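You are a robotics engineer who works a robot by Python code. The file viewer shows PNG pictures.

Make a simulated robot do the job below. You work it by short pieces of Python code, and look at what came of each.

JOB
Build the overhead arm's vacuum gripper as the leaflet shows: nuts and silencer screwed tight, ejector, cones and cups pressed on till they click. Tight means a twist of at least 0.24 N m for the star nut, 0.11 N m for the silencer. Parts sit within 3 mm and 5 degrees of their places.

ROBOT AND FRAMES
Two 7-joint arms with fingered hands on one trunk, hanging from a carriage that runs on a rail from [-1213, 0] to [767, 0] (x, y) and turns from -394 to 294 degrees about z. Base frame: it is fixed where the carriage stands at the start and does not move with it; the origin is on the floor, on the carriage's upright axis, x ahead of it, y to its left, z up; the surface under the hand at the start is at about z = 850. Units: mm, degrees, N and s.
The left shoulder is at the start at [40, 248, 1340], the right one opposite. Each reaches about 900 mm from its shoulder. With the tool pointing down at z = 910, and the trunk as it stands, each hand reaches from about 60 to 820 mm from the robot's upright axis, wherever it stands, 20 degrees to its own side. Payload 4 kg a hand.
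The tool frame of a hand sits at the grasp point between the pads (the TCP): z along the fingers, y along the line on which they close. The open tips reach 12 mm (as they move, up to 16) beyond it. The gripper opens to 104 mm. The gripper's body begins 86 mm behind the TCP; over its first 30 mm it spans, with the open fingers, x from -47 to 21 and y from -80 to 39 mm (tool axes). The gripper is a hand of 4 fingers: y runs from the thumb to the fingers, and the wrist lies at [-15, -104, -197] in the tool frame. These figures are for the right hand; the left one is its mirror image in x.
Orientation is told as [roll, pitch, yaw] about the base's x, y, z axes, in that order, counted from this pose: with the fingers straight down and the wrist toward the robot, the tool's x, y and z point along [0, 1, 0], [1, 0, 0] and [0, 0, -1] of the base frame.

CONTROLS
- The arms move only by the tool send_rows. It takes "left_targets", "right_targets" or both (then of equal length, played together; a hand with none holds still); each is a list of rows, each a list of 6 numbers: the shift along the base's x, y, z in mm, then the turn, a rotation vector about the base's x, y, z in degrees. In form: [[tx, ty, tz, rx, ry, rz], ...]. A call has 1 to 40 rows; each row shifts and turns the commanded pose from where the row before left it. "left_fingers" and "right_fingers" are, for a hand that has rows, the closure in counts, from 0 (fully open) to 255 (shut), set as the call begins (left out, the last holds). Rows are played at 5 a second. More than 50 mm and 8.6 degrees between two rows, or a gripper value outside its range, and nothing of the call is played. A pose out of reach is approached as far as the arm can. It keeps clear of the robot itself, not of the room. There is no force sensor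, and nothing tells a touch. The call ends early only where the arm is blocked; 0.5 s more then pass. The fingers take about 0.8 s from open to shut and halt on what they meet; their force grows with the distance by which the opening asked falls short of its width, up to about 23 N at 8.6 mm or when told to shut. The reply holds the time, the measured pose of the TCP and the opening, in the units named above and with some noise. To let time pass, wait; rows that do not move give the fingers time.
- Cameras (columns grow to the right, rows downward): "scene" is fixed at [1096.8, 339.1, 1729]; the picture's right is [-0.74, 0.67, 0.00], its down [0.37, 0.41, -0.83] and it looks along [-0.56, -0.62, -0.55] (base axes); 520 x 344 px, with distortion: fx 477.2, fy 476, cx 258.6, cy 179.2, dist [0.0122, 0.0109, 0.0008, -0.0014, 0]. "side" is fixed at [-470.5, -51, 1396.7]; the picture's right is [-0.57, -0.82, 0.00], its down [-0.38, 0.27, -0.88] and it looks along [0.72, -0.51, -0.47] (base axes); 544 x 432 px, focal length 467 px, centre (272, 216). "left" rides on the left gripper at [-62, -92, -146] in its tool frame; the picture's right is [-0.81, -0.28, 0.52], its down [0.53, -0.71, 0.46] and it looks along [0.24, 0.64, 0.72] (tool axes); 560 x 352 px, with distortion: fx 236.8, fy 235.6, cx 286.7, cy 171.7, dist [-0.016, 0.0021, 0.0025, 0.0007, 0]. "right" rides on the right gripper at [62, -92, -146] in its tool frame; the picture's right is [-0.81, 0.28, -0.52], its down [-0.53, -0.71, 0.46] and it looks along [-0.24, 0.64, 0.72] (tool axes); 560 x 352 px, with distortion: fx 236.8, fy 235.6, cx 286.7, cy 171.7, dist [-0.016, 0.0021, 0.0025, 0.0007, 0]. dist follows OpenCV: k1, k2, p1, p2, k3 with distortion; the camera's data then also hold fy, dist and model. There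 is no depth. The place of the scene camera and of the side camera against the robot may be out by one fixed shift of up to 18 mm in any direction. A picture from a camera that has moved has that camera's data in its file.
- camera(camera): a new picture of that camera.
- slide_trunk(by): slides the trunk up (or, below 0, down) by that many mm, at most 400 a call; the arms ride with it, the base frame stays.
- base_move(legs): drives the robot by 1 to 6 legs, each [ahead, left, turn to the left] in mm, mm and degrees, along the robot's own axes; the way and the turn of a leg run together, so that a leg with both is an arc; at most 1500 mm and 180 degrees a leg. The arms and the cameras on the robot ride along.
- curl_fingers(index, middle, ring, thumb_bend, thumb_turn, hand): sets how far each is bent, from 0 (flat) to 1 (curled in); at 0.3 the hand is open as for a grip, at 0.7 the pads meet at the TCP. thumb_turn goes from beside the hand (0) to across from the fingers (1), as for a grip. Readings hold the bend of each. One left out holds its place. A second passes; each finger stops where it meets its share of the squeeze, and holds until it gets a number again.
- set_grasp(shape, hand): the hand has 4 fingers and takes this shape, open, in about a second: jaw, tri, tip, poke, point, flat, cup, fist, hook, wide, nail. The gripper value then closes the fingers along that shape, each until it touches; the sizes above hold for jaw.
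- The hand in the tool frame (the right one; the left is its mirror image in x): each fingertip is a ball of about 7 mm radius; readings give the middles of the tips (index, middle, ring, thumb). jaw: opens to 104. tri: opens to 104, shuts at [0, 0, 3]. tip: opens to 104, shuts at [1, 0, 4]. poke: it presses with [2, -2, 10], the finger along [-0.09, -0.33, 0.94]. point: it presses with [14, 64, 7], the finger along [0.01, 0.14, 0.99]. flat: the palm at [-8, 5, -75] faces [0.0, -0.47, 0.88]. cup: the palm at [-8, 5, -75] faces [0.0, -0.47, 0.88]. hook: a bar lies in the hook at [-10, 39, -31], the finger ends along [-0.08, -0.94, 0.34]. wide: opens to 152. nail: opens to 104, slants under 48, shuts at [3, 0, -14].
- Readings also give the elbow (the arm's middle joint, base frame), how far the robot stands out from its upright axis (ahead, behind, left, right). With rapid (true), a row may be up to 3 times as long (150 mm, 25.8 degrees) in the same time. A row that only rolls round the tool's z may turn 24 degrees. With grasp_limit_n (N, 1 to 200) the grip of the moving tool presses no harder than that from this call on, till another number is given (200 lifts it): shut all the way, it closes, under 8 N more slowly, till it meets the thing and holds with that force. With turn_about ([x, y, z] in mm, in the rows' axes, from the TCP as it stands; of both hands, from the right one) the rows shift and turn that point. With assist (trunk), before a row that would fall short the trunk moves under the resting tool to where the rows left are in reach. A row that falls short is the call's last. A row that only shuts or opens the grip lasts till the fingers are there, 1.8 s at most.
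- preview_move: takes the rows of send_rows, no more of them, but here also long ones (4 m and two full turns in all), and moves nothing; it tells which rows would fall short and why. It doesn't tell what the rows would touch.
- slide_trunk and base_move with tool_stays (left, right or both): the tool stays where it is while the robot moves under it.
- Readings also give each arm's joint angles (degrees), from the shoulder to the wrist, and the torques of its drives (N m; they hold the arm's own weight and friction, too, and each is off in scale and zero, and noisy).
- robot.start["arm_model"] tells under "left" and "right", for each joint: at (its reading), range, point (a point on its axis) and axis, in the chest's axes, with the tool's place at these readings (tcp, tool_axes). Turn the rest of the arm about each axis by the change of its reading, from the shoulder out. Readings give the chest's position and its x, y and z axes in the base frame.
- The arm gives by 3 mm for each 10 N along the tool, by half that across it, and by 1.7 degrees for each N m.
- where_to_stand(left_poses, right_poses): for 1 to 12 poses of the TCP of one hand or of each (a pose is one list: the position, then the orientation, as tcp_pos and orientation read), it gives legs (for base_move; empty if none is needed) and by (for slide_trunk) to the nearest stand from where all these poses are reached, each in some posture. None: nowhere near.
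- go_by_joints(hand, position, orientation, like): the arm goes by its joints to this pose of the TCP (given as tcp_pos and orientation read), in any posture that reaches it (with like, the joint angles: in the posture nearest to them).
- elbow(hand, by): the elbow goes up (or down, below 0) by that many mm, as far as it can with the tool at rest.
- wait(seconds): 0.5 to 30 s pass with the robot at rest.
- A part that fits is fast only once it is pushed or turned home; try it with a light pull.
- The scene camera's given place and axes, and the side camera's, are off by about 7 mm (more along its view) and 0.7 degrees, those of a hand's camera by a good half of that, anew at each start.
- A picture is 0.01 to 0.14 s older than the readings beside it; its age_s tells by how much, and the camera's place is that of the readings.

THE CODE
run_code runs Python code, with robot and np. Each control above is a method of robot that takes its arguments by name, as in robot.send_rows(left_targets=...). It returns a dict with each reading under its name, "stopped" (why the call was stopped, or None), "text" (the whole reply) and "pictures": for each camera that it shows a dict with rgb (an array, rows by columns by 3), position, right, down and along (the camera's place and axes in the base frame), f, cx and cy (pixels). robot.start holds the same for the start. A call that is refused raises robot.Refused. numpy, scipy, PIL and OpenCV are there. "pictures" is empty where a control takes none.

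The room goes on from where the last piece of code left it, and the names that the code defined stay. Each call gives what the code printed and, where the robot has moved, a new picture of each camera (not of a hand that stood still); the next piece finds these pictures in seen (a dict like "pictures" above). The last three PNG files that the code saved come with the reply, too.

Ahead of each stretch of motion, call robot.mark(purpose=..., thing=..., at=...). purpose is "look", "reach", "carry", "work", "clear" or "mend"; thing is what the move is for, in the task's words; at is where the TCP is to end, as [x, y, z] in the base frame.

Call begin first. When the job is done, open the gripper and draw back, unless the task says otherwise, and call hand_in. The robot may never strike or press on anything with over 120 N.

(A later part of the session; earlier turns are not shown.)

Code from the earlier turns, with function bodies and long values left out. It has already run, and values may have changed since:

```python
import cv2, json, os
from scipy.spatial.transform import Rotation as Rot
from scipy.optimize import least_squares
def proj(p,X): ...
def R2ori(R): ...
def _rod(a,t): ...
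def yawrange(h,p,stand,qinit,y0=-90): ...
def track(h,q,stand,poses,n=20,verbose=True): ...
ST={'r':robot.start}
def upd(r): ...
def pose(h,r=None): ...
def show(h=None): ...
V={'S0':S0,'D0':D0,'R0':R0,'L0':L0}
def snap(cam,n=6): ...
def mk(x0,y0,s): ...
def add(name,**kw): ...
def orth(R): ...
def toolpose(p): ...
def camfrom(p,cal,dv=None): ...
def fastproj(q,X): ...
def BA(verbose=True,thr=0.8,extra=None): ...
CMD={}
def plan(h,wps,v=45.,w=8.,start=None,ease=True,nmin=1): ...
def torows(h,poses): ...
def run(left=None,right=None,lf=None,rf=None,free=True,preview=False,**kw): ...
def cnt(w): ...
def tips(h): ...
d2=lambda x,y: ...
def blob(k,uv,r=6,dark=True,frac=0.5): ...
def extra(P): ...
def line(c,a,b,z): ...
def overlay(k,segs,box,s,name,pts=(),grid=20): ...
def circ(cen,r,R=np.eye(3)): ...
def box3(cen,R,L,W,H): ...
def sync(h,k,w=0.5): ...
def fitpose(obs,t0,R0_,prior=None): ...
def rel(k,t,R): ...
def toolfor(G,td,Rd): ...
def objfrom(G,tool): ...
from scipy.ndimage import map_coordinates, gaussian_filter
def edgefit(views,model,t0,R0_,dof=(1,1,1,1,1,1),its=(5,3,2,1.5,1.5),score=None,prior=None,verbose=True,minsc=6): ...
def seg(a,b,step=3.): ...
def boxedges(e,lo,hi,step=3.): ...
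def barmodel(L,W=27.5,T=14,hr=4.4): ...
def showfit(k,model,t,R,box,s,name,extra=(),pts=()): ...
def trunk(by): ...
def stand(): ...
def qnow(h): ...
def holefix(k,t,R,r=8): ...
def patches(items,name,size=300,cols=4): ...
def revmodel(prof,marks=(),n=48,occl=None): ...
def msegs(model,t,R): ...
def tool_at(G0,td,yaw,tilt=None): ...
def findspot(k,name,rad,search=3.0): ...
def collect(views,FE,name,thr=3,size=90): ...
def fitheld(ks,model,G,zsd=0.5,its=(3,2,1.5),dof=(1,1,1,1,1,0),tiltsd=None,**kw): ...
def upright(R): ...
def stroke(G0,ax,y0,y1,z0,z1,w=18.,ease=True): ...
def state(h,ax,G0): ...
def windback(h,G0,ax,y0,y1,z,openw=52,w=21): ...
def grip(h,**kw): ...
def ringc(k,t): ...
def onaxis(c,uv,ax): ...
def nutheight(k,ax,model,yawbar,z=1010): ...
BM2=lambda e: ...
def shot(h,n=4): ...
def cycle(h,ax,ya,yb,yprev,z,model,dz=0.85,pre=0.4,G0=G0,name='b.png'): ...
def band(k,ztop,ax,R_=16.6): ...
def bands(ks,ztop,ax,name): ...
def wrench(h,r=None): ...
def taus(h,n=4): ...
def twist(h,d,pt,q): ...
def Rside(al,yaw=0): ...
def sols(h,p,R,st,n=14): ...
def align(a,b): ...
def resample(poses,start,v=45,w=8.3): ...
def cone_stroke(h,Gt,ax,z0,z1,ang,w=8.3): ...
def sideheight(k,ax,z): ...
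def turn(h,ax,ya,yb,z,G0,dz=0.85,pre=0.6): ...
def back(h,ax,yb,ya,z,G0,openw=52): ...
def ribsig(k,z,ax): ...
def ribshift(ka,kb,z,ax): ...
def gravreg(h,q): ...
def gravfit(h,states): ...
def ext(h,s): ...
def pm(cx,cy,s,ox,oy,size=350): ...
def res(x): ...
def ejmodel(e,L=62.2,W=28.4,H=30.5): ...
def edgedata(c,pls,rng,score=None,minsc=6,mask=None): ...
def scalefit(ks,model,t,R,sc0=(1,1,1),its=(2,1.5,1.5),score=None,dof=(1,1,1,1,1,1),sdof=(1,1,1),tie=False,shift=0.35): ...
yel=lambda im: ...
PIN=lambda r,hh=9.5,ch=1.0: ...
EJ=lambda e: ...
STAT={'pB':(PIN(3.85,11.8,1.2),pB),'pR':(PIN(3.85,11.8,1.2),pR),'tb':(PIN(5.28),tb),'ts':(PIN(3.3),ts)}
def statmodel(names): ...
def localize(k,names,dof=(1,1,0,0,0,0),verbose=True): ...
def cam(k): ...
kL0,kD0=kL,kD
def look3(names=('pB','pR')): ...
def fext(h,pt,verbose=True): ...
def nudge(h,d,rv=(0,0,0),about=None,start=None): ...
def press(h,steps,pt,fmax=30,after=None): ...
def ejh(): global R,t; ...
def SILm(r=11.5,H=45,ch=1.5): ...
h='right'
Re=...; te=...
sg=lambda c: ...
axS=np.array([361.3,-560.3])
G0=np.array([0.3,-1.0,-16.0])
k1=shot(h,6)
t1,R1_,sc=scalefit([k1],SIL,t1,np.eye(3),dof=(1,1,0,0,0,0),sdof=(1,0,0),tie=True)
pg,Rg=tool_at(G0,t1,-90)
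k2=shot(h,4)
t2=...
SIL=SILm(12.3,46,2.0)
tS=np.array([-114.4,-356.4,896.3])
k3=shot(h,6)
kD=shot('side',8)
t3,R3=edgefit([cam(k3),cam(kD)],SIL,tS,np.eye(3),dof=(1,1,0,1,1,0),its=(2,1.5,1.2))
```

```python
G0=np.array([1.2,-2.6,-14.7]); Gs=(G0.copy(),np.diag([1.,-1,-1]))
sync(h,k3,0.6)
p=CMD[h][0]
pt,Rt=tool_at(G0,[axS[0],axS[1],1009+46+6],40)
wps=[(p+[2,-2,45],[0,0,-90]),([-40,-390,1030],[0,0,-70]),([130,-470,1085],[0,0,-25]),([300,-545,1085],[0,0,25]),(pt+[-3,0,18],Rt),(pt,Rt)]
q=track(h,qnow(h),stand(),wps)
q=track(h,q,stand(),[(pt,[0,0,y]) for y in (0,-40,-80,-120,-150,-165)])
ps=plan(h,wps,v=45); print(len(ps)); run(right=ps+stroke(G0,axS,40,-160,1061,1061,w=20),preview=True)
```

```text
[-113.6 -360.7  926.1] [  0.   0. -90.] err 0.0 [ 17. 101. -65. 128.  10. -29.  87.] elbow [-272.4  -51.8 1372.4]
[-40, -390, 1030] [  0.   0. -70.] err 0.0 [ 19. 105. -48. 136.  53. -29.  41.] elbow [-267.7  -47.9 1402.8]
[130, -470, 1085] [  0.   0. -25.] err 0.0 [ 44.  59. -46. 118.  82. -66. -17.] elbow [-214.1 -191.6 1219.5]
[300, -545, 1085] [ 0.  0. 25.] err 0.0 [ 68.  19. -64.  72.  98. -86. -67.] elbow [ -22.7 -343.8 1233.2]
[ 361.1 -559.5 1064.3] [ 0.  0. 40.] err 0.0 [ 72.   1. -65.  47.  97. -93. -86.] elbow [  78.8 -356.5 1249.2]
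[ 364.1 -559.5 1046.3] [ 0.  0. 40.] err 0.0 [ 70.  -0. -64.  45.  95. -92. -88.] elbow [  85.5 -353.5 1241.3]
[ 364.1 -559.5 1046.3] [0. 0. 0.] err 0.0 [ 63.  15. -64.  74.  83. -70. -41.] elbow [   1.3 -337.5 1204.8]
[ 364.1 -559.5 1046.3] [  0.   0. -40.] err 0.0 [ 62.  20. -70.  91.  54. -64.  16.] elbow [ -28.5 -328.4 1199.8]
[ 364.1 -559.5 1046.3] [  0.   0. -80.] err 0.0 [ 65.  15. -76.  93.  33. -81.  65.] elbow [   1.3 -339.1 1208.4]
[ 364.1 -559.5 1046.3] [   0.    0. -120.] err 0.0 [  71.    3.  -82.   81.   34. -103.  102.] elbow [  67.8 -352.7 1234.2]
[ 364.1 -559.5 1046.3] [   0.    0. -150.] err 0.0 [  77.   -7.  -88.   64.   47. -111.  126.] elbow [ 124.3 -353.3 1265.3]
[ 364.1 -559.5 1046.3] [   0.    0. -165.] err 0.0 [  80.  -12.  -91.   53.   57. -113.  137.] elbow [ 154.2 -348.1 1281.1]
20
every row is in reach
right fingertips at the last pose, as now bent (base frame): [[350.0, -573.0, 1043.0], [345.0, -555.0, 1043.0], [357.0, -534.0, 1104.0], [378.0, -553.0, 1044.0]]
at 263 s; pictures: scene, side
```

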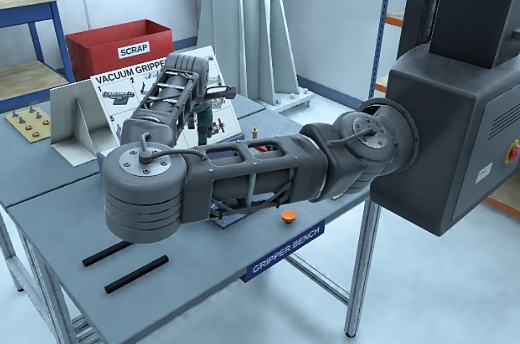

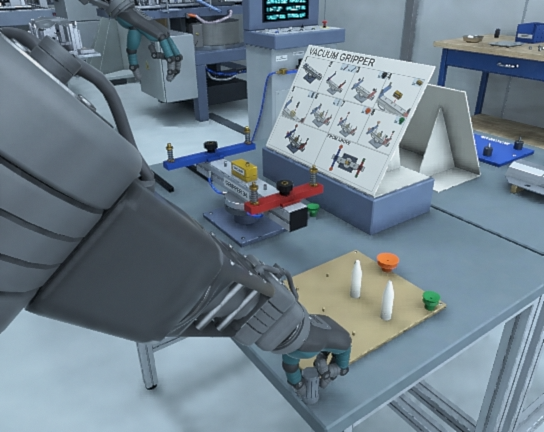

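```python
robot.mark(purpose='carry',thing='silencer',at=pt.tolist())
run(right=ps); print(ST['r']['right_fingertips'])
k1=shot(h,6); kD=shot('side',10); kL=shot('left',8); V[kD]['shift']=V[kD0]['shift']; localize(kL,('pB',)); print(k1,kD,kL)
t,R=objfrom(Gs,cam(k1)['tool']); print(t)
sg=lambda c:[t+pl@R.T for pl in SIL(R.T@(c['position']-t))]+[STAT[n][1]+pl for n in ('port','pB','pR') for pl in STAT[n][0](c['position']-STAT[n][1])]+[te+pl@Re.T for pl in EJ(Re.T@(c['position']-te))]
patches([(k,[361,-560,1025],50,sg) for k in [k1,kD,kL]]+[(k,[361,-560,1025],50,[]) for k in [k1,kD,kL]],'b.png',size=480,cols=3)
```

```text
right at [ 364.6 -559.3 1046.4] [0.0, -0.1, 40.2] err [0.5 0.2 0.1] [0.06, -0.08, 0.2] w 12.8 q [77, 2, -80, 45, 112, -86, -89] rows 20 t 267.4
[[9.2, 13.0, 4.2], [-9.1, 11.4, 4.8], [-25.0, -3.9, -65.9], [1.7, -18.5, 2.8]]
L157 camera shift [-0.14, 0.85, -0.0]
R155 D156 L157
[ 362.5 -559.9 1061.7]
at 267 s; pictures: scene, right, side, b.png
```

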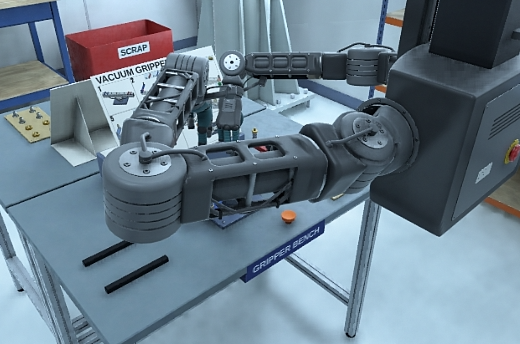

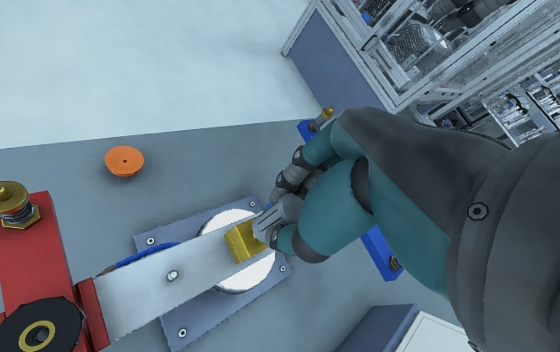

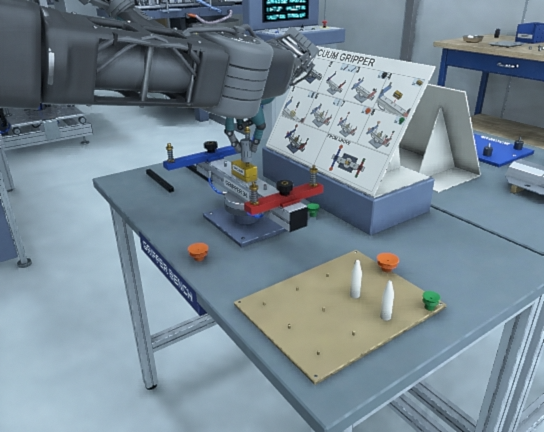

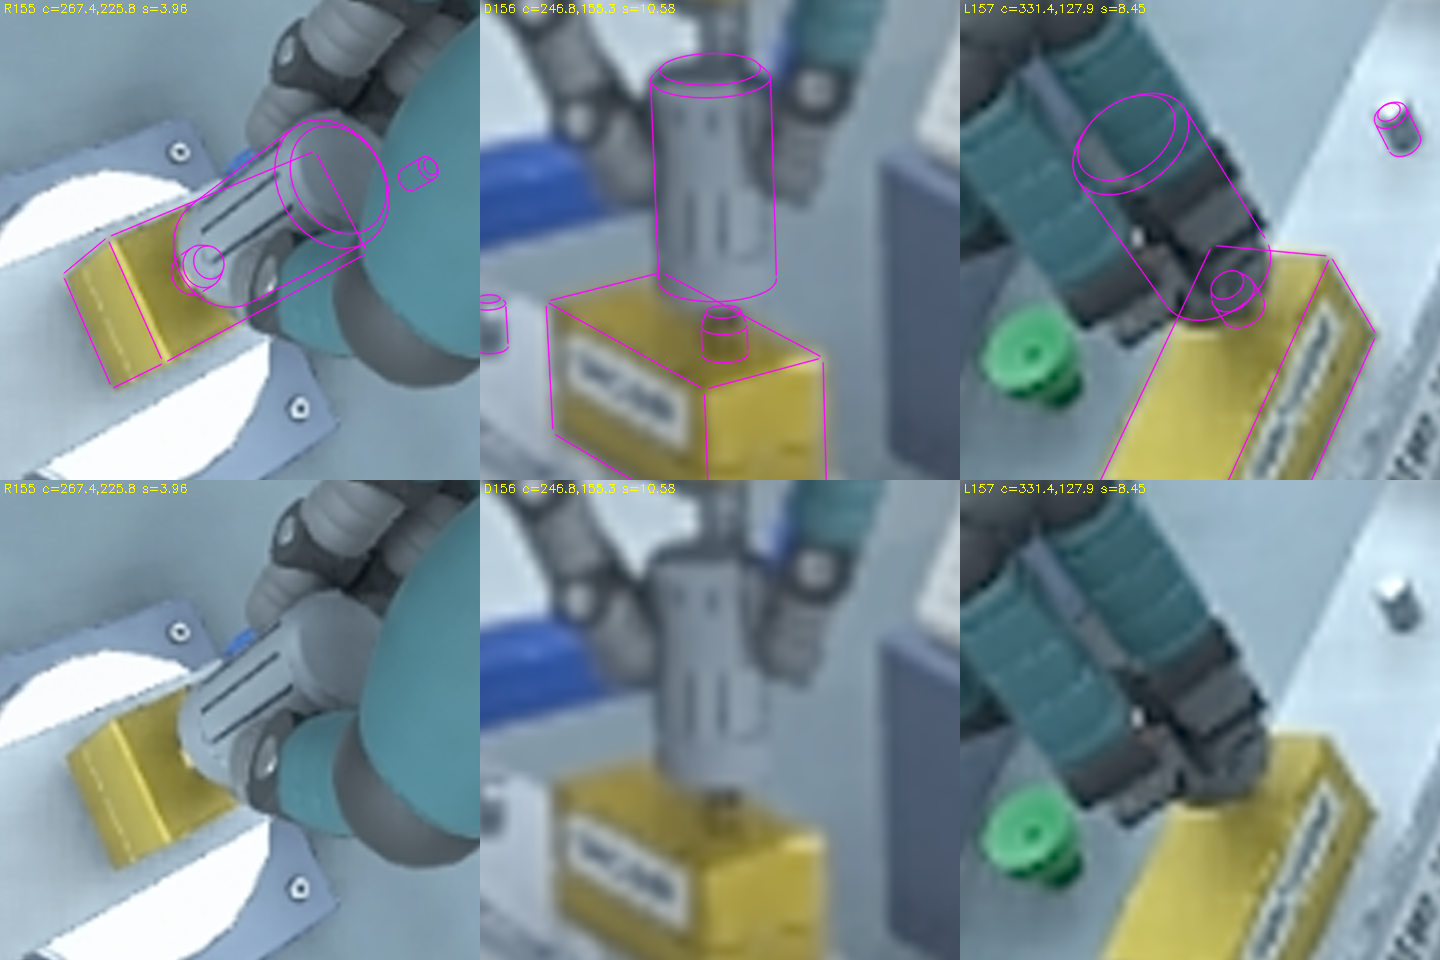

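```python
localize(k1,('pR',)); localize(kL,('pB','pR'))
for k in (k1,kD,kL):
    edgefit([cam(k)],EJ,te,Re,dof=(1,1,0,0,0,0) if k!=kD else (0,1,1,0,0,0),its=(2,1.5,1.2),score=yel)
t,R,G2=fitheld([k1,kD,kL],SIL,Gs,zsd=0.5,its=(2,1.5,1.2)); print('bottom',t-46*R[:,2])
t,R,G2=fitheld([k1,kD],SIL,Gs,zsd=0.5,its=(2,1.5,1.2)); print('bottom',t-46*R[:,2])
sg=lambda c:[t+pl@R.T for pl in SIL(R.T@(c['position']-t))]+[STAT[n][1]+pl for n in ('port','pB','pR') for pl in STAT[n][0](c['position']-STAT[n][1])]
patches([(k,[361,-560,1035],36,sg) for k in [k1,kD,kL]]+[(k,[361,-560,1035],36,[]) for k in [k1,kD,kL]],'b.png',size=480,cols=3)
```

```text
R155 camera shift [0.32, 0.31, -0.0]
L157 camera shift [0.34, 0.77, -0.0]
fit [378.46, -560.44, 1000.08] [0.0, 0.0, 0.5] n 88 med 0.13 sd [0.08, 0.05]
fit [377.7, -559.47, 1000.02] [0.0, 0.0, 0.5] n 179 med 0.27 sd [0.15, 0.13]
fit [378.08, -559.92, 1000.08] [0.0, 0.0, 0.5] n 176 med 0.16 sd [0.1, 0.09]
fit [361.73, -558.57, 1061.74] [-0.4, -0.3, 130.2] n 349 med 0.45 sd [0.11, 0.09, 0.07, 0.18, 0.25]
in tool [  2.7  -2.7 -14.7] axis deg [-0.3 -0.3]
bottom [ 361.8 -558.2 1015.7]
fit [362.73, -559.4, 1061.59] [-1.1, 1.4, 130.2] n 225 med 0.34 sd [0.15, 0.09, 0.08, 0.17, 0.24]
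in tool [  1.4  -2.5 -14.6] axis deg [ 1.5 -1.1]
bottom [ 364.2 -559.7 1015.6]
at 267 s; pictures: b.png
```

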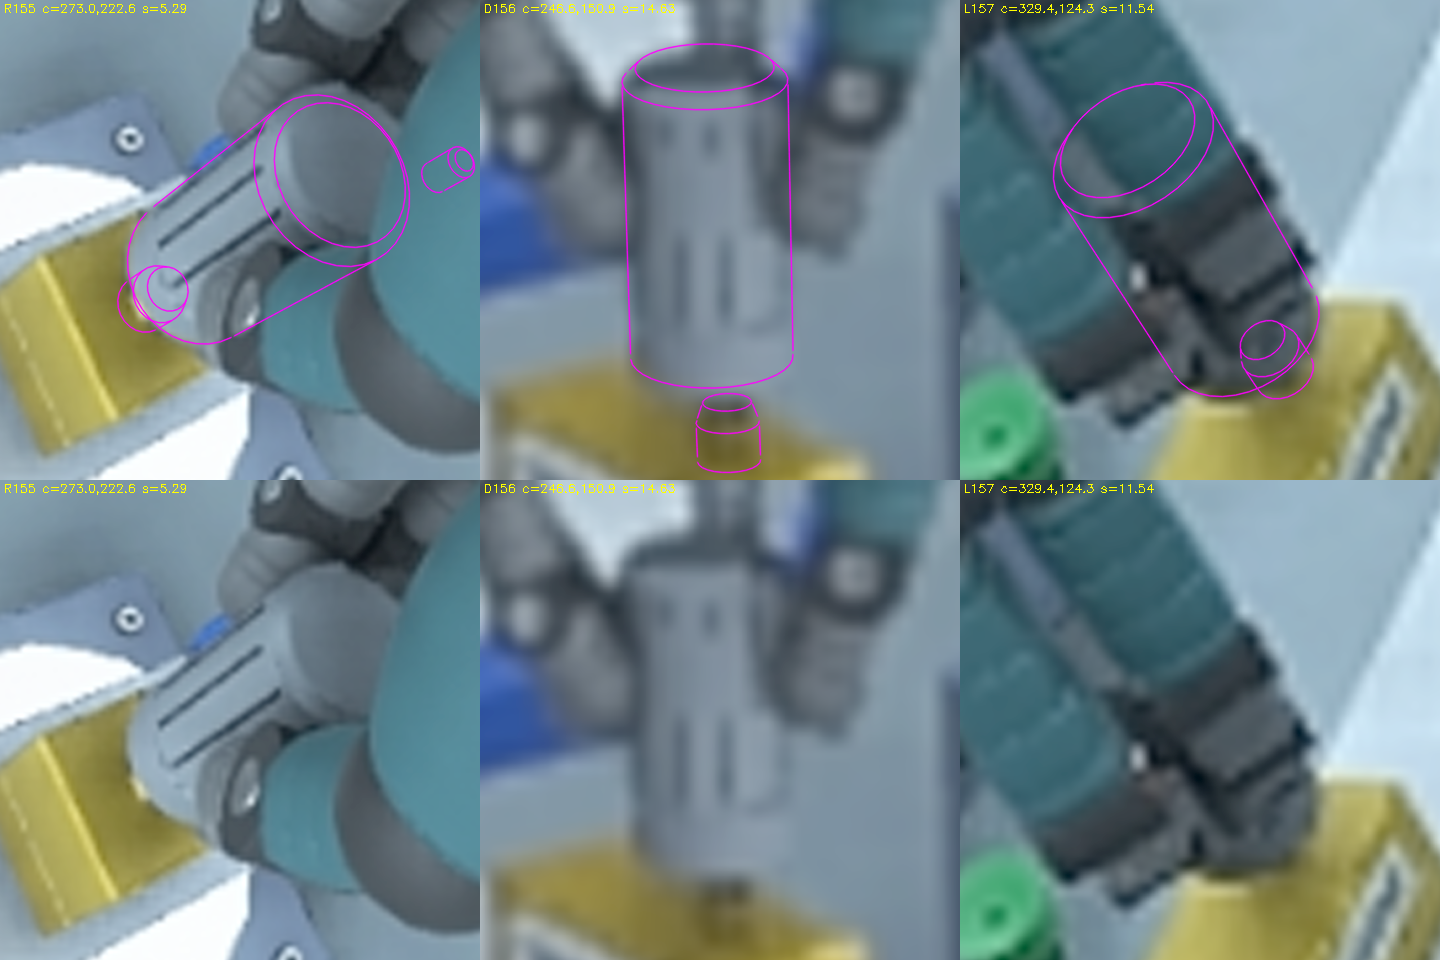

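```python
def pfit(items,t0,R0_,dof=(1,1,1,1,1,1),its=(2,1.5,1.2),prior=None,verbose=True,minsc=5):
    """items: (key, model, kind('edge'|'dark'), keep(uv)->bool or None, score or None)"""
    t,R=np.array(t0,float),R0_; dof=np.array(dof,bool); cs={it[0]:cam(it[0]) for it in items}
    for rng_ in its:
        grp=[]
        for k,model,kind,keep,score in items:
            c=cs[k]; im=c['rgb'].astype(float); im=im if score is None else score(im); im=im if im.ndim==3 else im[...,None]; D=[]
            for pl in model(R.T@(c['position']-t)):
                uv=fastproj(c,t+pl@R.T); tg=np.gradient(uv,axis=0); nr=np.c_[-tg[:,1],tg[:,0]]/(np.linalg.norm(tg,axis=1)[:,None]+1e-9)
                s=np.arange(-rng_-1,rng_+1.01,0.25); q=uv[:,None]+s[None,:,None]*nr[:,None]
                prof=np.stack([map_coordinates(im[...,j],[q[...,1],q[...,0]],order=1,mode='nearest') for j in range(im.shape[2])],-1)
                if kind=='edge': gm=np.linalg.norm(prof[:,6:]-prof[:,:-6],axis=2); sm=s[3:-3]
                else: g=prof.mean(2); gm=np.clip((g[:,8:]+g[:,:-8])/2-g[:,4:-4],0,None); sm=s[4:-4]
                ok=keep(uv) if keep else np.ones(len(uv),bool)
                for i in np.nonzero(ok)[0]:
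                    gi=gm[i]*np.exp(-0.5*(sm/(rng_*1.5))**2); j=gi.argmax()
                    if gm[i,j]<minsc or j==0 or j==len(sm)-1: continue
                    lo,hi=max(0,j-4),min(len(sm),j+5); w=np.clip(gm[i,lo:hi]-0.6*gm[i,j],0,None)
                    D.append((pl[i],uv[i]+nr[i]*(w@sm[lo:hi])/w.sum(),nr[i]))
            if D: grp.append((k,c,[np.array([d[j] for d in D]) for j in range(3)]))
        def res(y):
            x=np.zeros(6);x[dof]=y; Rn=Rot.from_rotvec(np.radians(x[3:])).as_matrix()@R
            return np.concatenate([((fastproj(c,t+x[:3]+M@Rn.T)-U)*N).sum(1) for k,c,(M,U,N) in grp]+([prior(t+x[:3],Rn)] if prior else []))
        s_=least_squares(res,np.zeros(dof.sum()),loss='cauchy',f_scale=0.4); x=np.zeros(6);x[dof]=s_.x
        t=t+x[:3];R=Rot.from_rotvec(np.radians(x[3:])).as_matrix()@R
    global LAST; LAST=grp
    if verbose: print('fit',np.round(t,2).tolist(),np.round(Rot.from_matrix(R).as_euler('xyz',degrees=True),1).tolist(),'n',[len(g[2][0]) for g in grp],'med',round(np.median(np.abs(s_.fun)),2),'sd',np.round(0.3*np.sqrt(np.diag(np.linalg.pinv(s_.jac.T@s_.jac))),2).tolist())
    return t,R
def inpatch(k,X,hs,size,polys):
    "keep function from polygons given in the pixels of a patch tile"
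    c=cam(k); uv0=proj(c,X)[0]; s=size/(2*hs*c['f']/((np.array(X)-c['position'])@c['along']))
    P=[((np.array(p,float)-size/2)/s+uv0).astype(np.float32) for p in polys]
    return lambda uv:np.array([any(cv2.pointPolygonTest(p,(float(a),float(b)),False)>=0 for p in P) for a,b in uv])
def SLOT(r=12.3,z0=-36,z1=-8,n=12):
    def model(e):
        out=[]
        for i in range(n):
            a=2*np.pi*i/n; d=np.array([np.cos(a),np.sin(a),0])
            v=e-r*d; v[2]=0
            if d@v/np.linalg.norm(v)>0.35: out.append(seg(r*d+[0,0,z0],r*d+[0,0,z1],1.5))
        return out
    return model
# slot phase and radius from the standing silencer
for kk in ('R152','R150','L21'):
    best=[]
    for ph in range(0,30,3):
        c=cam(kk); Rz=Rot.from_euler('z',ph,degrees=True).as_matrix(); g=c['rgb'].astype(float).mean(2)
        uv=np.vstack([fastproj(c,tS+pl@Rz.T) for pl in SLOT()(Rz.T@(c['position']-tS))]); best.append((map_coordinates(g,[uv[:,1],uv[:,0]],order=1).mean(),ph))
    ph=min(best)[1]; Rz=Rot.from_euler('z',ph,degrees=True).as_matrix()
    for r_ in (11.8,12.3):
        t_,R_=pfit([(kk,SLOT(r_),'dark',None,None)],tS,Rz,dof=(1,1,0,0,0,1))
    if kk=='R152': t152,R152=t_,R_
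sg=lambda c:[t152+pl@R152.T for pl in SLOT()(R152.T@(c['position']-t152))+SIL(R152.T@(c['position']-t152))]
patches([(k,tS-[0,0,20],36,sg) for k in ['R152','R150','L21']],'b.png',size=480,cols=3)
```

```text
fit [-111.65, -351.67, 896.3] [0.0, 0.0, -3.7] n [63] med 0.1 sd [0.24, 0.36, 0.64]
fit [-114.19, -355.47, 896.3] [0.0, 0.0, -3.6] n [83] med 0.11 sd [0.22, 0.31, 0.54]
fit [-111.5, -352.27, 896.3] [0.0, 0.0, 26.7] n [64] med 0.11 sd [0.27, 0.42, 0.76]
fit [-113.77, -355.69, 896.3] [0.0, 0.0, 26.5] n [83] med 0.1 sd [0.24, 0.36, 0.63]
fit [-102.93, -354.7, 896.3] [0.0, 0.0, 25.2] n [51] med 0.13 sd [1.2, 0.25, 1.33]
fit [-111.6, -355.96, 896.3] [0.0, 0.0, 26.1] n [70] med 0.14 sd [1.09, 0.2, 1.13]
at 267 s; pictures: b.png
```

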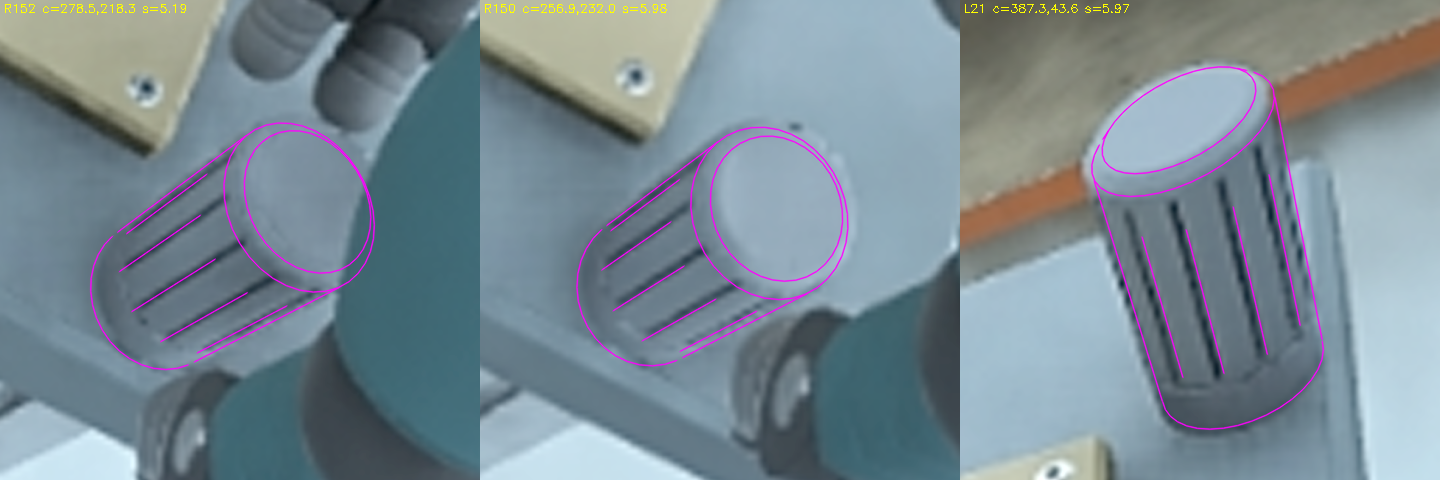

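```python
SIL=SILm(12.45,46.3,2.0); SL=SLOT(12.45,-35,-6)
X=[361,-560,1035]
kR_=inpatch(k1,X,36,480,[[(110,200),(255,100),(300,70),(370,85),(380,120),(365,200),(290,215),(200,262),(195,350),(110,330)]])
kRs=inpatch(k1,X,36,480,[[(145,235),(262,150),(290,205),(175,295)]])
kD_=inpatch(kD,X,36,480,[[(130,265),(175,265),(175,370),(290,370),(290,270),(335,270),(335,400),(130,400)],[(130,50),(200,45),(200,100),(130,110)]])
kL_=inpatch(kL,X,36,480,[[(225,375),(340,290),(375,290),(375,380),(300,420),(225,420)]])
tt,Rt=cam(k1)['tool']
pr=lambda t,R:np.repeat(np.array([((Rt.T@(t-tt))[2]+14.7)/0.6*2]),16)/4
t0,R0s=objfrom(Gs,(tt,Rt)); best=[]; c=cam(k1); g=c['rgb'].astype(float).mean(2)
for ph in range(0,30,2):
    Rz=Rot.from_euler('z',ph,degrees=True).as_matrix(); uv=np.vstack([fastproj(c,t+pl@Rz.T) for pl in SL(Rz.T@(c['position']-t))]); uv=uv[kRs(uv)]; best.append((map_coordinates(g,[uv[:,1],uv[:,0]],order=1).mean(),ph))
Rz=Rot.from_euler('z',min(best)[1],degrees=True).as_matrix()
for items in ([(k1,SIL,'edge',kR_,None),(k1,SL,'dark',kRs,None)],[(k1,SIL,'edge',kR_,None),(k1,SL,'dark',kRs,None),(kD,SIL,'edge',kD_,None)],[(k1,SIL,'edge',kR_,None),(k1,SL,'dark',kRs,None),(kD,SIL,'edge',kD_,None),(kL,SIL,'edge',kL_,None)]):
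    t,R=pfit(items,t0,Rz,prior=pr,its=(2,1.5,1.2,1.2)); G2=rel(k1,t,R); print('   bottom',t-46.3*R[:,2],'in tool',G2[0],np.degrees(G2[1][:2,2]))
sg=lambda c:[t+pl@R.T for pl in SIL(R.T@(c['position']-t))+SL(R.T@(c['position']-t))]+[STAT[n][1]+pl for n in ('port','pB','pR') for pl in STAT[n][0](c['position']-STAT[n][1])]
patches([(k,X,36,sg) for k in [k1,kD,kL]],'b.png',size=480,cols=3)
```

```text
fit [362.24, -559.63, 1061.7] [-0.8, -2.6, 7.1] n [58, 37] med 0.1 sd [0.14, 0.1, 0.09, 0.19, 0.23, 0.35]
   bottom [ 364.4 -560.  1015.5] in tool [  1.6  -3.  -14.7] [ 2.2 -1.7]
fit [362.41, -559.57, 1061.55] [-0.8, -2.5, 7.3] n [57, 37, 56] med 0.13 sd [0.13, 0.09, 0.1, 0.18, 0.21, 0.34]
   bottom [ 364.5 -560.  1015.3] in tool [  1.5  -2.9 -14.5] [ 2.1 -1.6]
fit [362.51, -559.55, 1061.43] [-0.7, -2.5, 7.4] n [58, 37, 58, 17] med 0.19 sd [0.14, 0.09, 0.12, 0.17, 0.21, 0.34]
   bottom [ 364.6 -559.9 1015.2] in tool [  1.4  -2.8 -14.4] [ 2.  -1.6]
at 267 s; pictures: b.png
```

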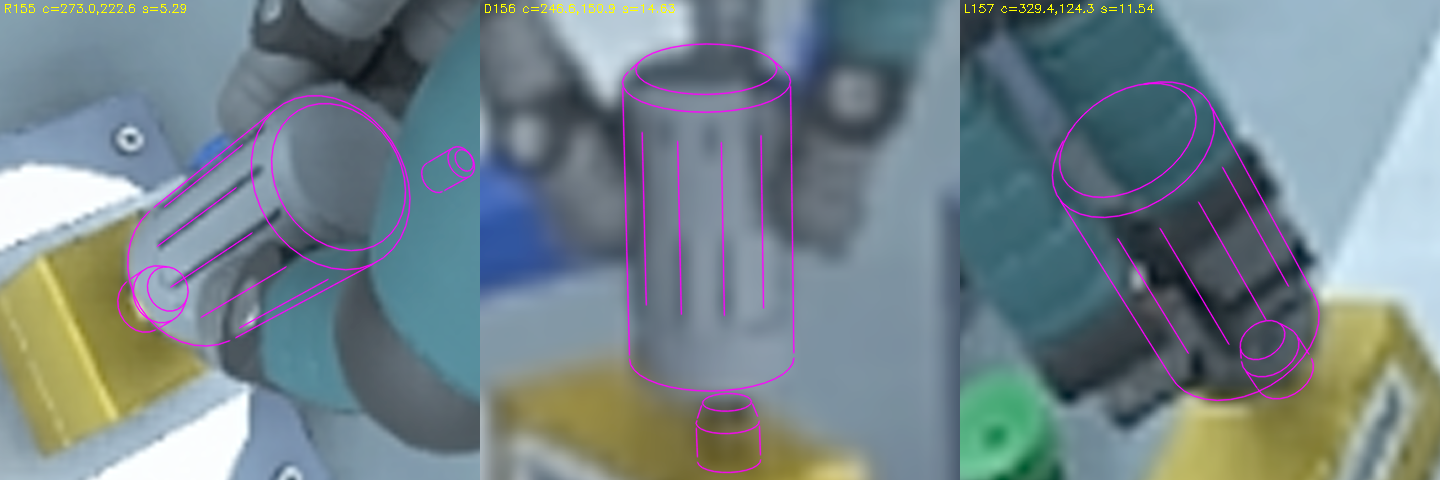

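```python
Gs=G2; HS=46.3
sync(h,k1,0.7)
Ru=upright(R); pt,Rt=toolfor(Gs,[361.5,-560.3,1011.3+HS],Ru); print(pt,R2ori(Rt))
robot.mark(purpose='carry',thing='silencer',at=pt.tolist())
run(right=plan(h,[(pt,Rt)],v=3,w=1.5,nmin=2))
kR0,kD0_,kL0=kR_,kD_,kL_
def meas():
    global k1,kD,kL,t,R,G2
    k1=shot(h,6); kD=shot('side',10); V[kD]['shift']=V[kD0]['shift']; localize(k1,('pR',))
    tt,Rt=cam(k1)['tool']; pr=lambda t,R:np.repeat(np.array([((Rt.T@(t-tt))[2]-Gs[0][2])/0.6*2]),16)/4
    t,R=pfit([(k1,SIL,'edge',kR_,None),(k1,SL,'dark',kRs,None),(kD,SL,'dark',None,None)],*objfrom(Gs,(tt,Rt)),prior=pr,its=(1.5,1.2,1.2)); G2=rel(k1,t,R); print('   bottom',t-HS*R[:,2],'in tool',G2[0],np.degrees(G2[1][:2,2]))
    kL=shot('left',8); localize(kL,('pB','pR'))
    sg=lambda c:[t+pl@R.T for pl in SIL(R.T@(c['position']-t))+SL(R.T@(c['position']-t))]+[STAT[n][1]+pl for n in ('port','pB','pR') for pl in STAT[n][0](c['position']-STAT[n][1])]
    patches([(k,[361,-560,1028],36,sg) for k in [k1,kD,kL]]+[(k,[361,-560,1028],36,[]) for k in [k1,kD,kL]],'b.png',size=480,cols=3)
meas(); fext(h,[361,-560,1010]); print(ST['r']['right_fingertips'])
```

```text
[ 363.9 -559.5 1043.1] [ 2.   1.6 40.2]
right at [ 364.3 -560.7 1043.7] [2.0, 1.6, 40.3] err [ 0.4 -1.2  0.6] [-0.02, -0.04, 0.07] w 12.8 q [78, 0, -81, 42, 111, -88, -89] rows 4 t 268.3
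R158 camera shift [0.29, 0.55, -0.0]
fit [362.36, -559.95, 1058.35] [-0.2, 0.0, 7.6] n [49, 38, 50] med 0.1 sd [0.14, 0.14, 0.09, 0.22, 0.23, 0.45]
   bottom [ 362.4 -560.1 1012.1] in tool [  1.5  -2.6 -14.4] [ 2.2 -1.5]
L160 camera shift [0.33, 0.87, -0.0]
  hand pushes with [ 0.1  0.6 -0.8] twist 0.06
[[9.2, 13.0, 4.2], [-9.1, 11.4, 4.8], [-25.0, -3.9, -65.9], [1.7, -18.5, 2.8]]
at 268 s; pictures: scene, side, b.png
```

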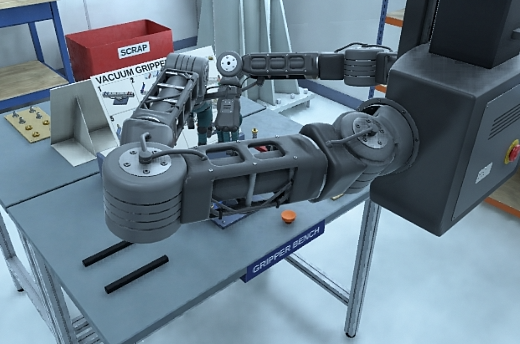

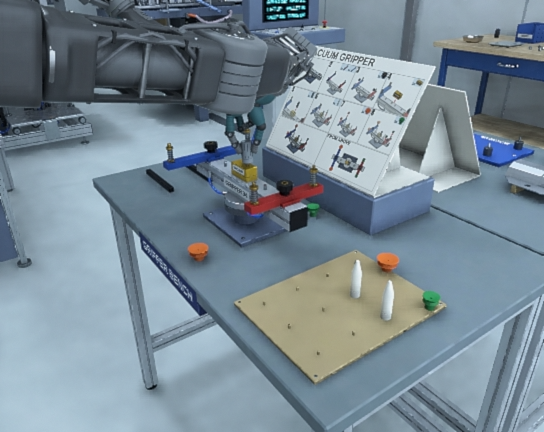

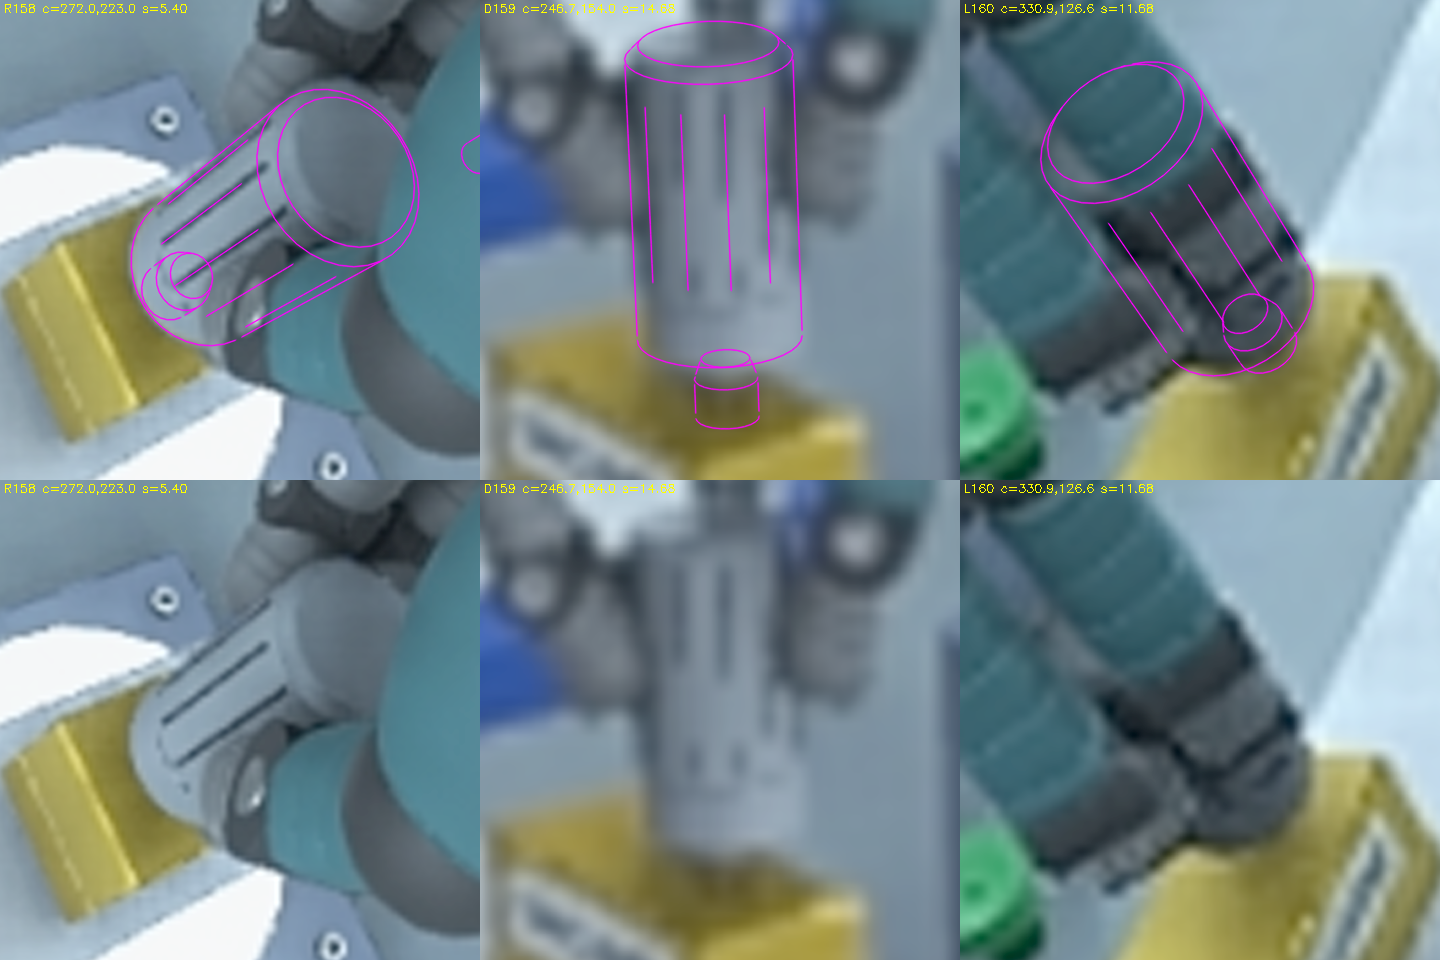

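```python
Gs=G2
p,Rc=CMD[h]
robot.mark(purpose='carry',thing='silencer',at=(p+[-0.8,-0.1,-8]).tolist())
run(right=[(p+[-0.8,-0.1,-1.5],Rc),(p+[-0.8,-0.1,-3.5],Rc),(p+[-0.8,-0.1,-5.5],Rc)]); w=fext(h,[361,-560,1008])
if w[2]>-5: press(h,[2.0],[361,-560,1006],fmax=6)
meas(); print(ST['r']['right_fingertips'])
```

```text
right at [ 362.3 -560.2 1037.2] [1.9, 1.3, 40.2] err [-0.8 -0.6 -0.4] [0.1, -0.34, -0.02] w 12.3 q [77, 0, -81, 41, 111, -87, -90] rows 3 t 269.9
  hand pushes with [-2.1 -0.  -2.6] twist 0.01
right at [ 362.3 -560.4 1036.9] [2.1, 1.2, 40.2] err [-0.8 -0.8  1.3] [0.32, -0.28, -0.03] w 12.3 q [77, 0, -81, 41, 111, -88, -90] rows 1 t 270.3
  hand pushes with [-1.  -2.2 -7. ] twist -0.01
  tips [[8.2, 12.1, 3.7], [-9.1, 11.4, 4.8], [-25.0, -3.9, -65.9], [1.1, -19.5, 2.8]]
R161 camera shift [1.09, 0.33, -0.0]
fit [363.19, -559.57, 1051.64] [-0.1, 1.5, 8.5] n [61, 38, 51] med 0.17 sd [0.11, 0.09, 0.1, 0.18, 0.19, 0.36]
   bottom [ 362.  -559.9 1005.4] in tool [  0.4  -0.7 -14.5] [1.4 0.1]
L163 camera shift [0.34, 0.85, -0.0]
[[8.2, 12.1, 3.7], [-9.1, 11.4, 4.8], [-25.0, -3.9, -65.9], [1.1, -19.5, 2.8]]
at 270 s; pictures: scene, right, side, b.png
```

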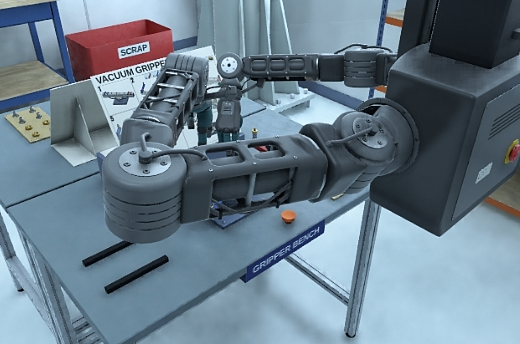

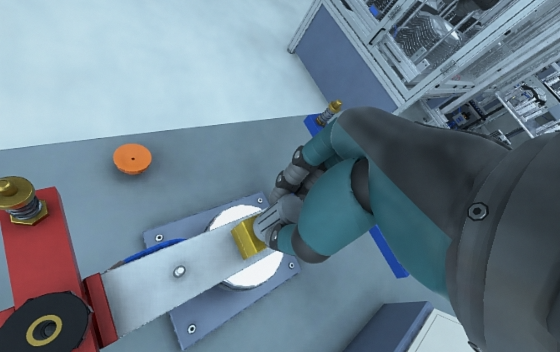

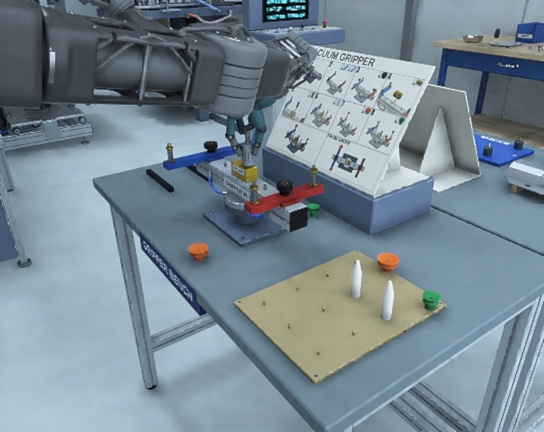

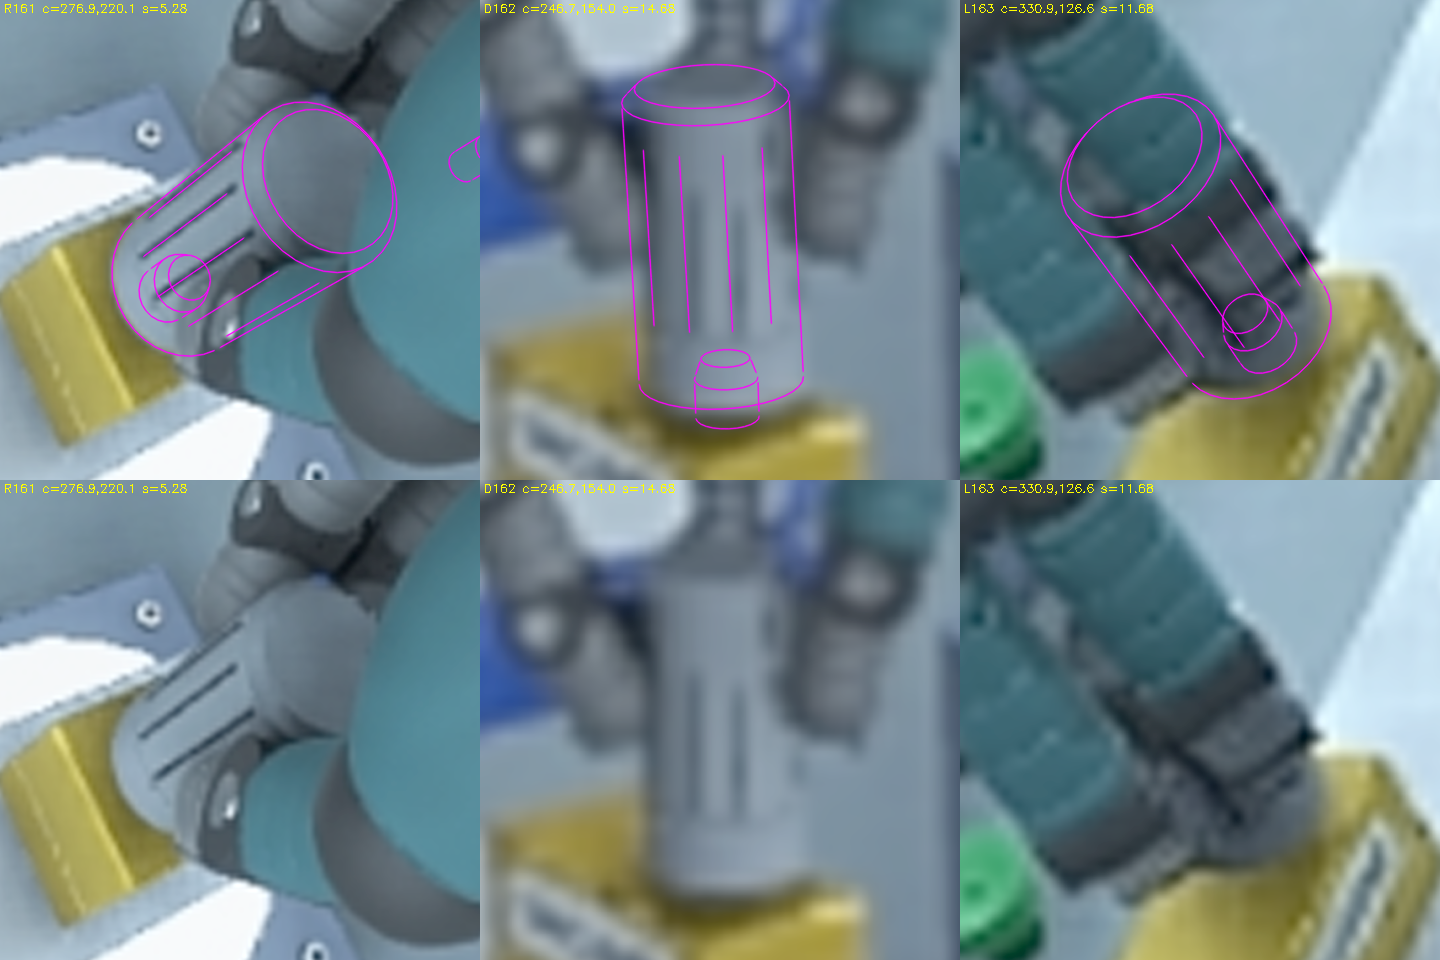

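```python
axS=np.array([361.4,-560.3])
def about(h,ax,ang,dz,w=18.):
    n=int(np.ceil(abs(ang)/w))+1; wts=np.ones(n)
    if n>=4: wts[0]=wts[-1]=0.5
    return [nudge(h,[0,0,dz*u],[0,0,ang*u],about=[ax[0],ax[1],0]) for u in np.cumsum(wts)/wts.sum()]
ps=about(h,axS,-190,-0.3,w=12)
run(right=ps,preview=True)
robot.mark(purpose='work',thing='silencer',at=ps[-1][0].tolist())
run(right=ps); fext(h,[361,-560,1006]); print(ST['r']['right_fingertips'])
k1=shot(h,6); kD=shot('side',8); kL=shot('left',8); V[kD]['shift']=V[kD0]['shift']; localize(k1,('pR','pB')); localize(kL,('pB','pR'))
t=np.array([361.4,-560.3,1051.0]); R=np.eye(3)
sg=lambda c:[t+pl@R.T for pl in SIL(R.T@(c['position']-t))]+[STAT[n][1]+pl for n in ('pB','pR') for pl in STAT[n][0](c['position']-STAT[n][1])]
patches([(k,[361,-560,1024],36,sg) for k in [k1,kD,kL]]+[(k,[361,-560,1024],36,[]) for k in [k1,kD,kL]],'b.png',size=480,cols=3)
```

```text
every row is in reach
right fingertips at the last pose, as now bent (base frame): [[353.0, -575.0, 1031.0], [344.0, -559.0, 1031.0], [347.0, -536.0, 1101.0], [376.0, -552.0, 1033.0]]
right at [ 359.  -561.7 1037. ] [2.3, 1.4, -149.8] err [-0.6 -1.   1.7] [-0.33, 0.06, -0.03] w 12.3 q [78, -4, -91, 67, 51, -107, 130] rows 17 t 274.2
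  hand pushes with [-1.6 -0.5 -5. ] twist -0.08
[[9.5, 10.5, 3.8], [-9.1, 11.4, 4.8], [-25.0, -3.9, -65.9], [-1.4, -18.7, 3.0]]
R164 camera shift [1.21, -0.6, -0.0]
L166 camera shift [0.24, 0.88, -0.0]
at 274 s; pictures: scene, right, side, b.png
```

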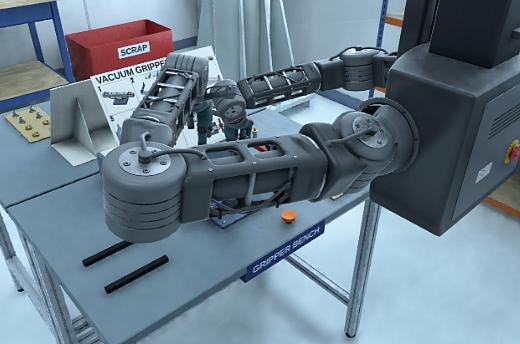

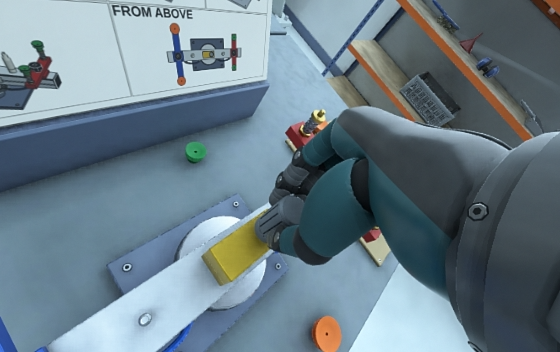

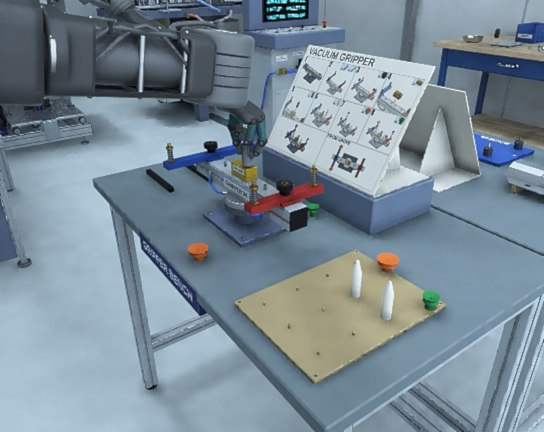

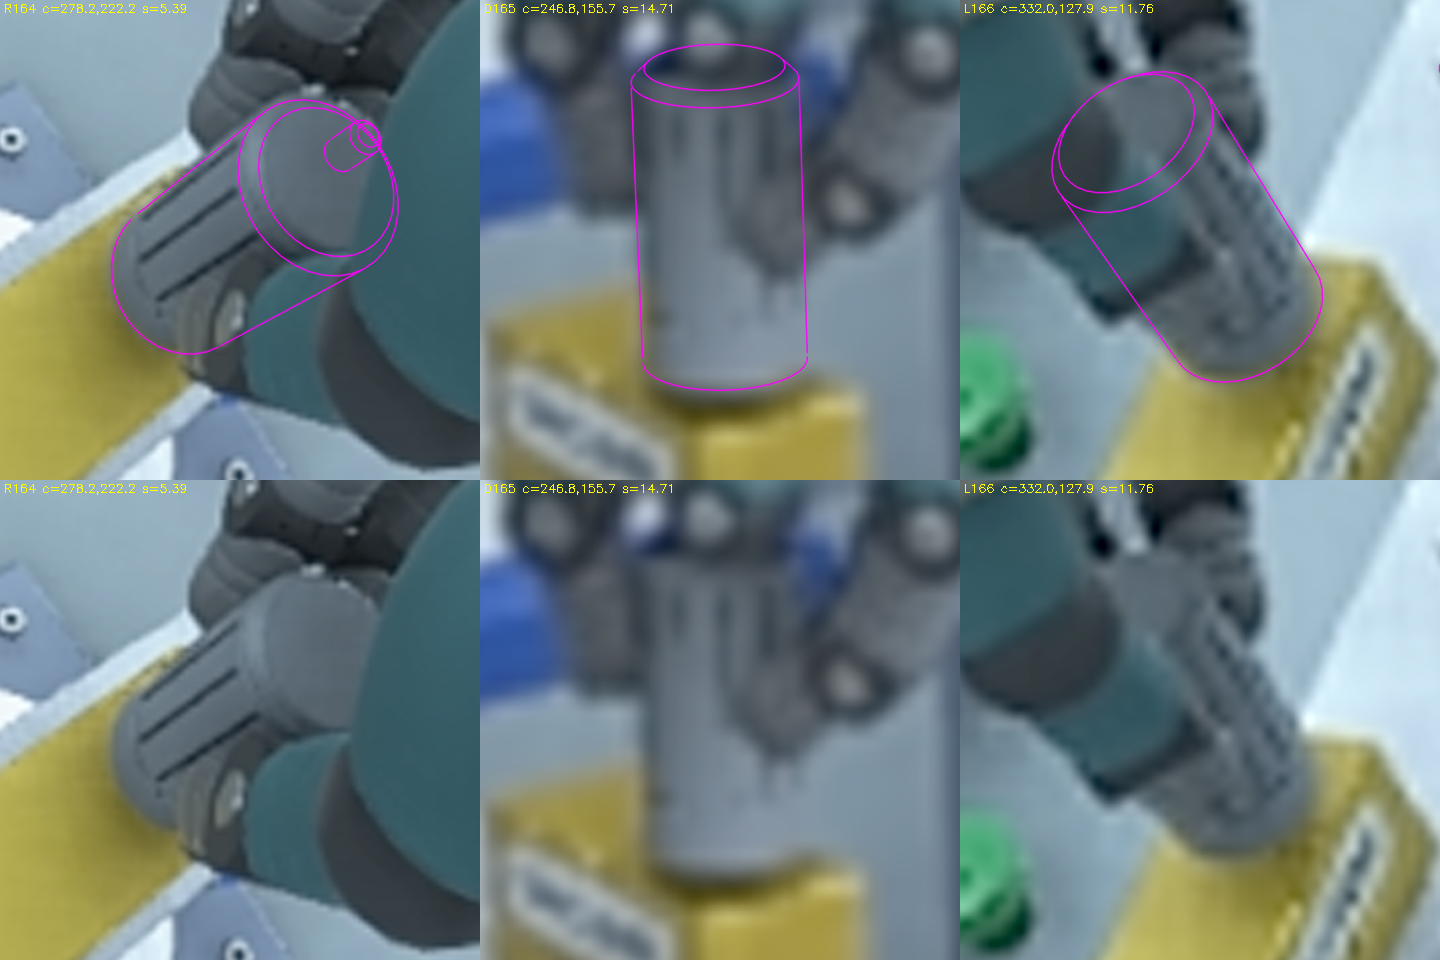

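```python
G0=np.array([0.4,-1.5,-15.0]); zS=1051.0
robot.mark(purpose='work',thing='silencer',at=tool_at(G0,[*axS,zS],42)[0].tolist())
k1=back(h,axS,-150,42,zS,G0,openw=45); localize(k1,('pR',))
def sfit(k,z,ph=None,keep=None):
    c=cam(k); g=c['rgb'].astype(float).mean(2); t=np.array([*axS,z]); best=[]
    for ph in range(0,30,2):
        Rz=Rot.from_euler('z',ph,degrees=True).as_matrix(); uv=np.vstack([fastproj(c,t+pl@Rz.T) for pl in SL(Rz.T@(c['position']-t))]); best.append((map_coordinates(g,[uv[:,1],uv[:,0]],order=1).mean(),ph))
    return t,Rot.from_euler('z',min(best)[1],degrees=True).as_matrix()
kD=shot('side',8); V[kD]['shift']=V[kD0]['shift']; kL=shot('left',8); localize(kL,('pB','pR'))
t,R=sfit(k1,zS); t,R=pfit([(k1,SIL,'edge',None,None),(k1,SL,'dark',None,None),(kD,SIL,'edge',None,None)],t,R,its=(1.5,1.2)); print(rel(k1,t,R)[0])
patches([(k,[361,-560,1024],36,sg) for k in [k1,kD,kL]]+[(k,[361,-560,1024],36,[]) for k in [k1,kD,kL]],'b.png',size=480,cols=3)
```

```text
right at [ 362.2 -559.2 1035.1] [-0.1, -0.2, 42.0] err [-0.6  0.4 -0.9] [0.06, -0.22, -0.0] w 45.2 q [76, 1, -81, 42, 112, -87, -93] rows 13 t 277.4
R167 camera shift [1.07, -0.33, -0.0]
L169 camera shift [0.48, 0.74, -0.0]
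fit [360.13, -560.42, 1051.77] [0.0, -2.9, 3.1] n [115, 76, 123] med 0.27 sd [0.2, 0.06, 0.23, 0.13, 0.21, 0.3]
[  1.1  -2.6 -16.1]
at 277 s; pictures: scene, right, side, b.png
```

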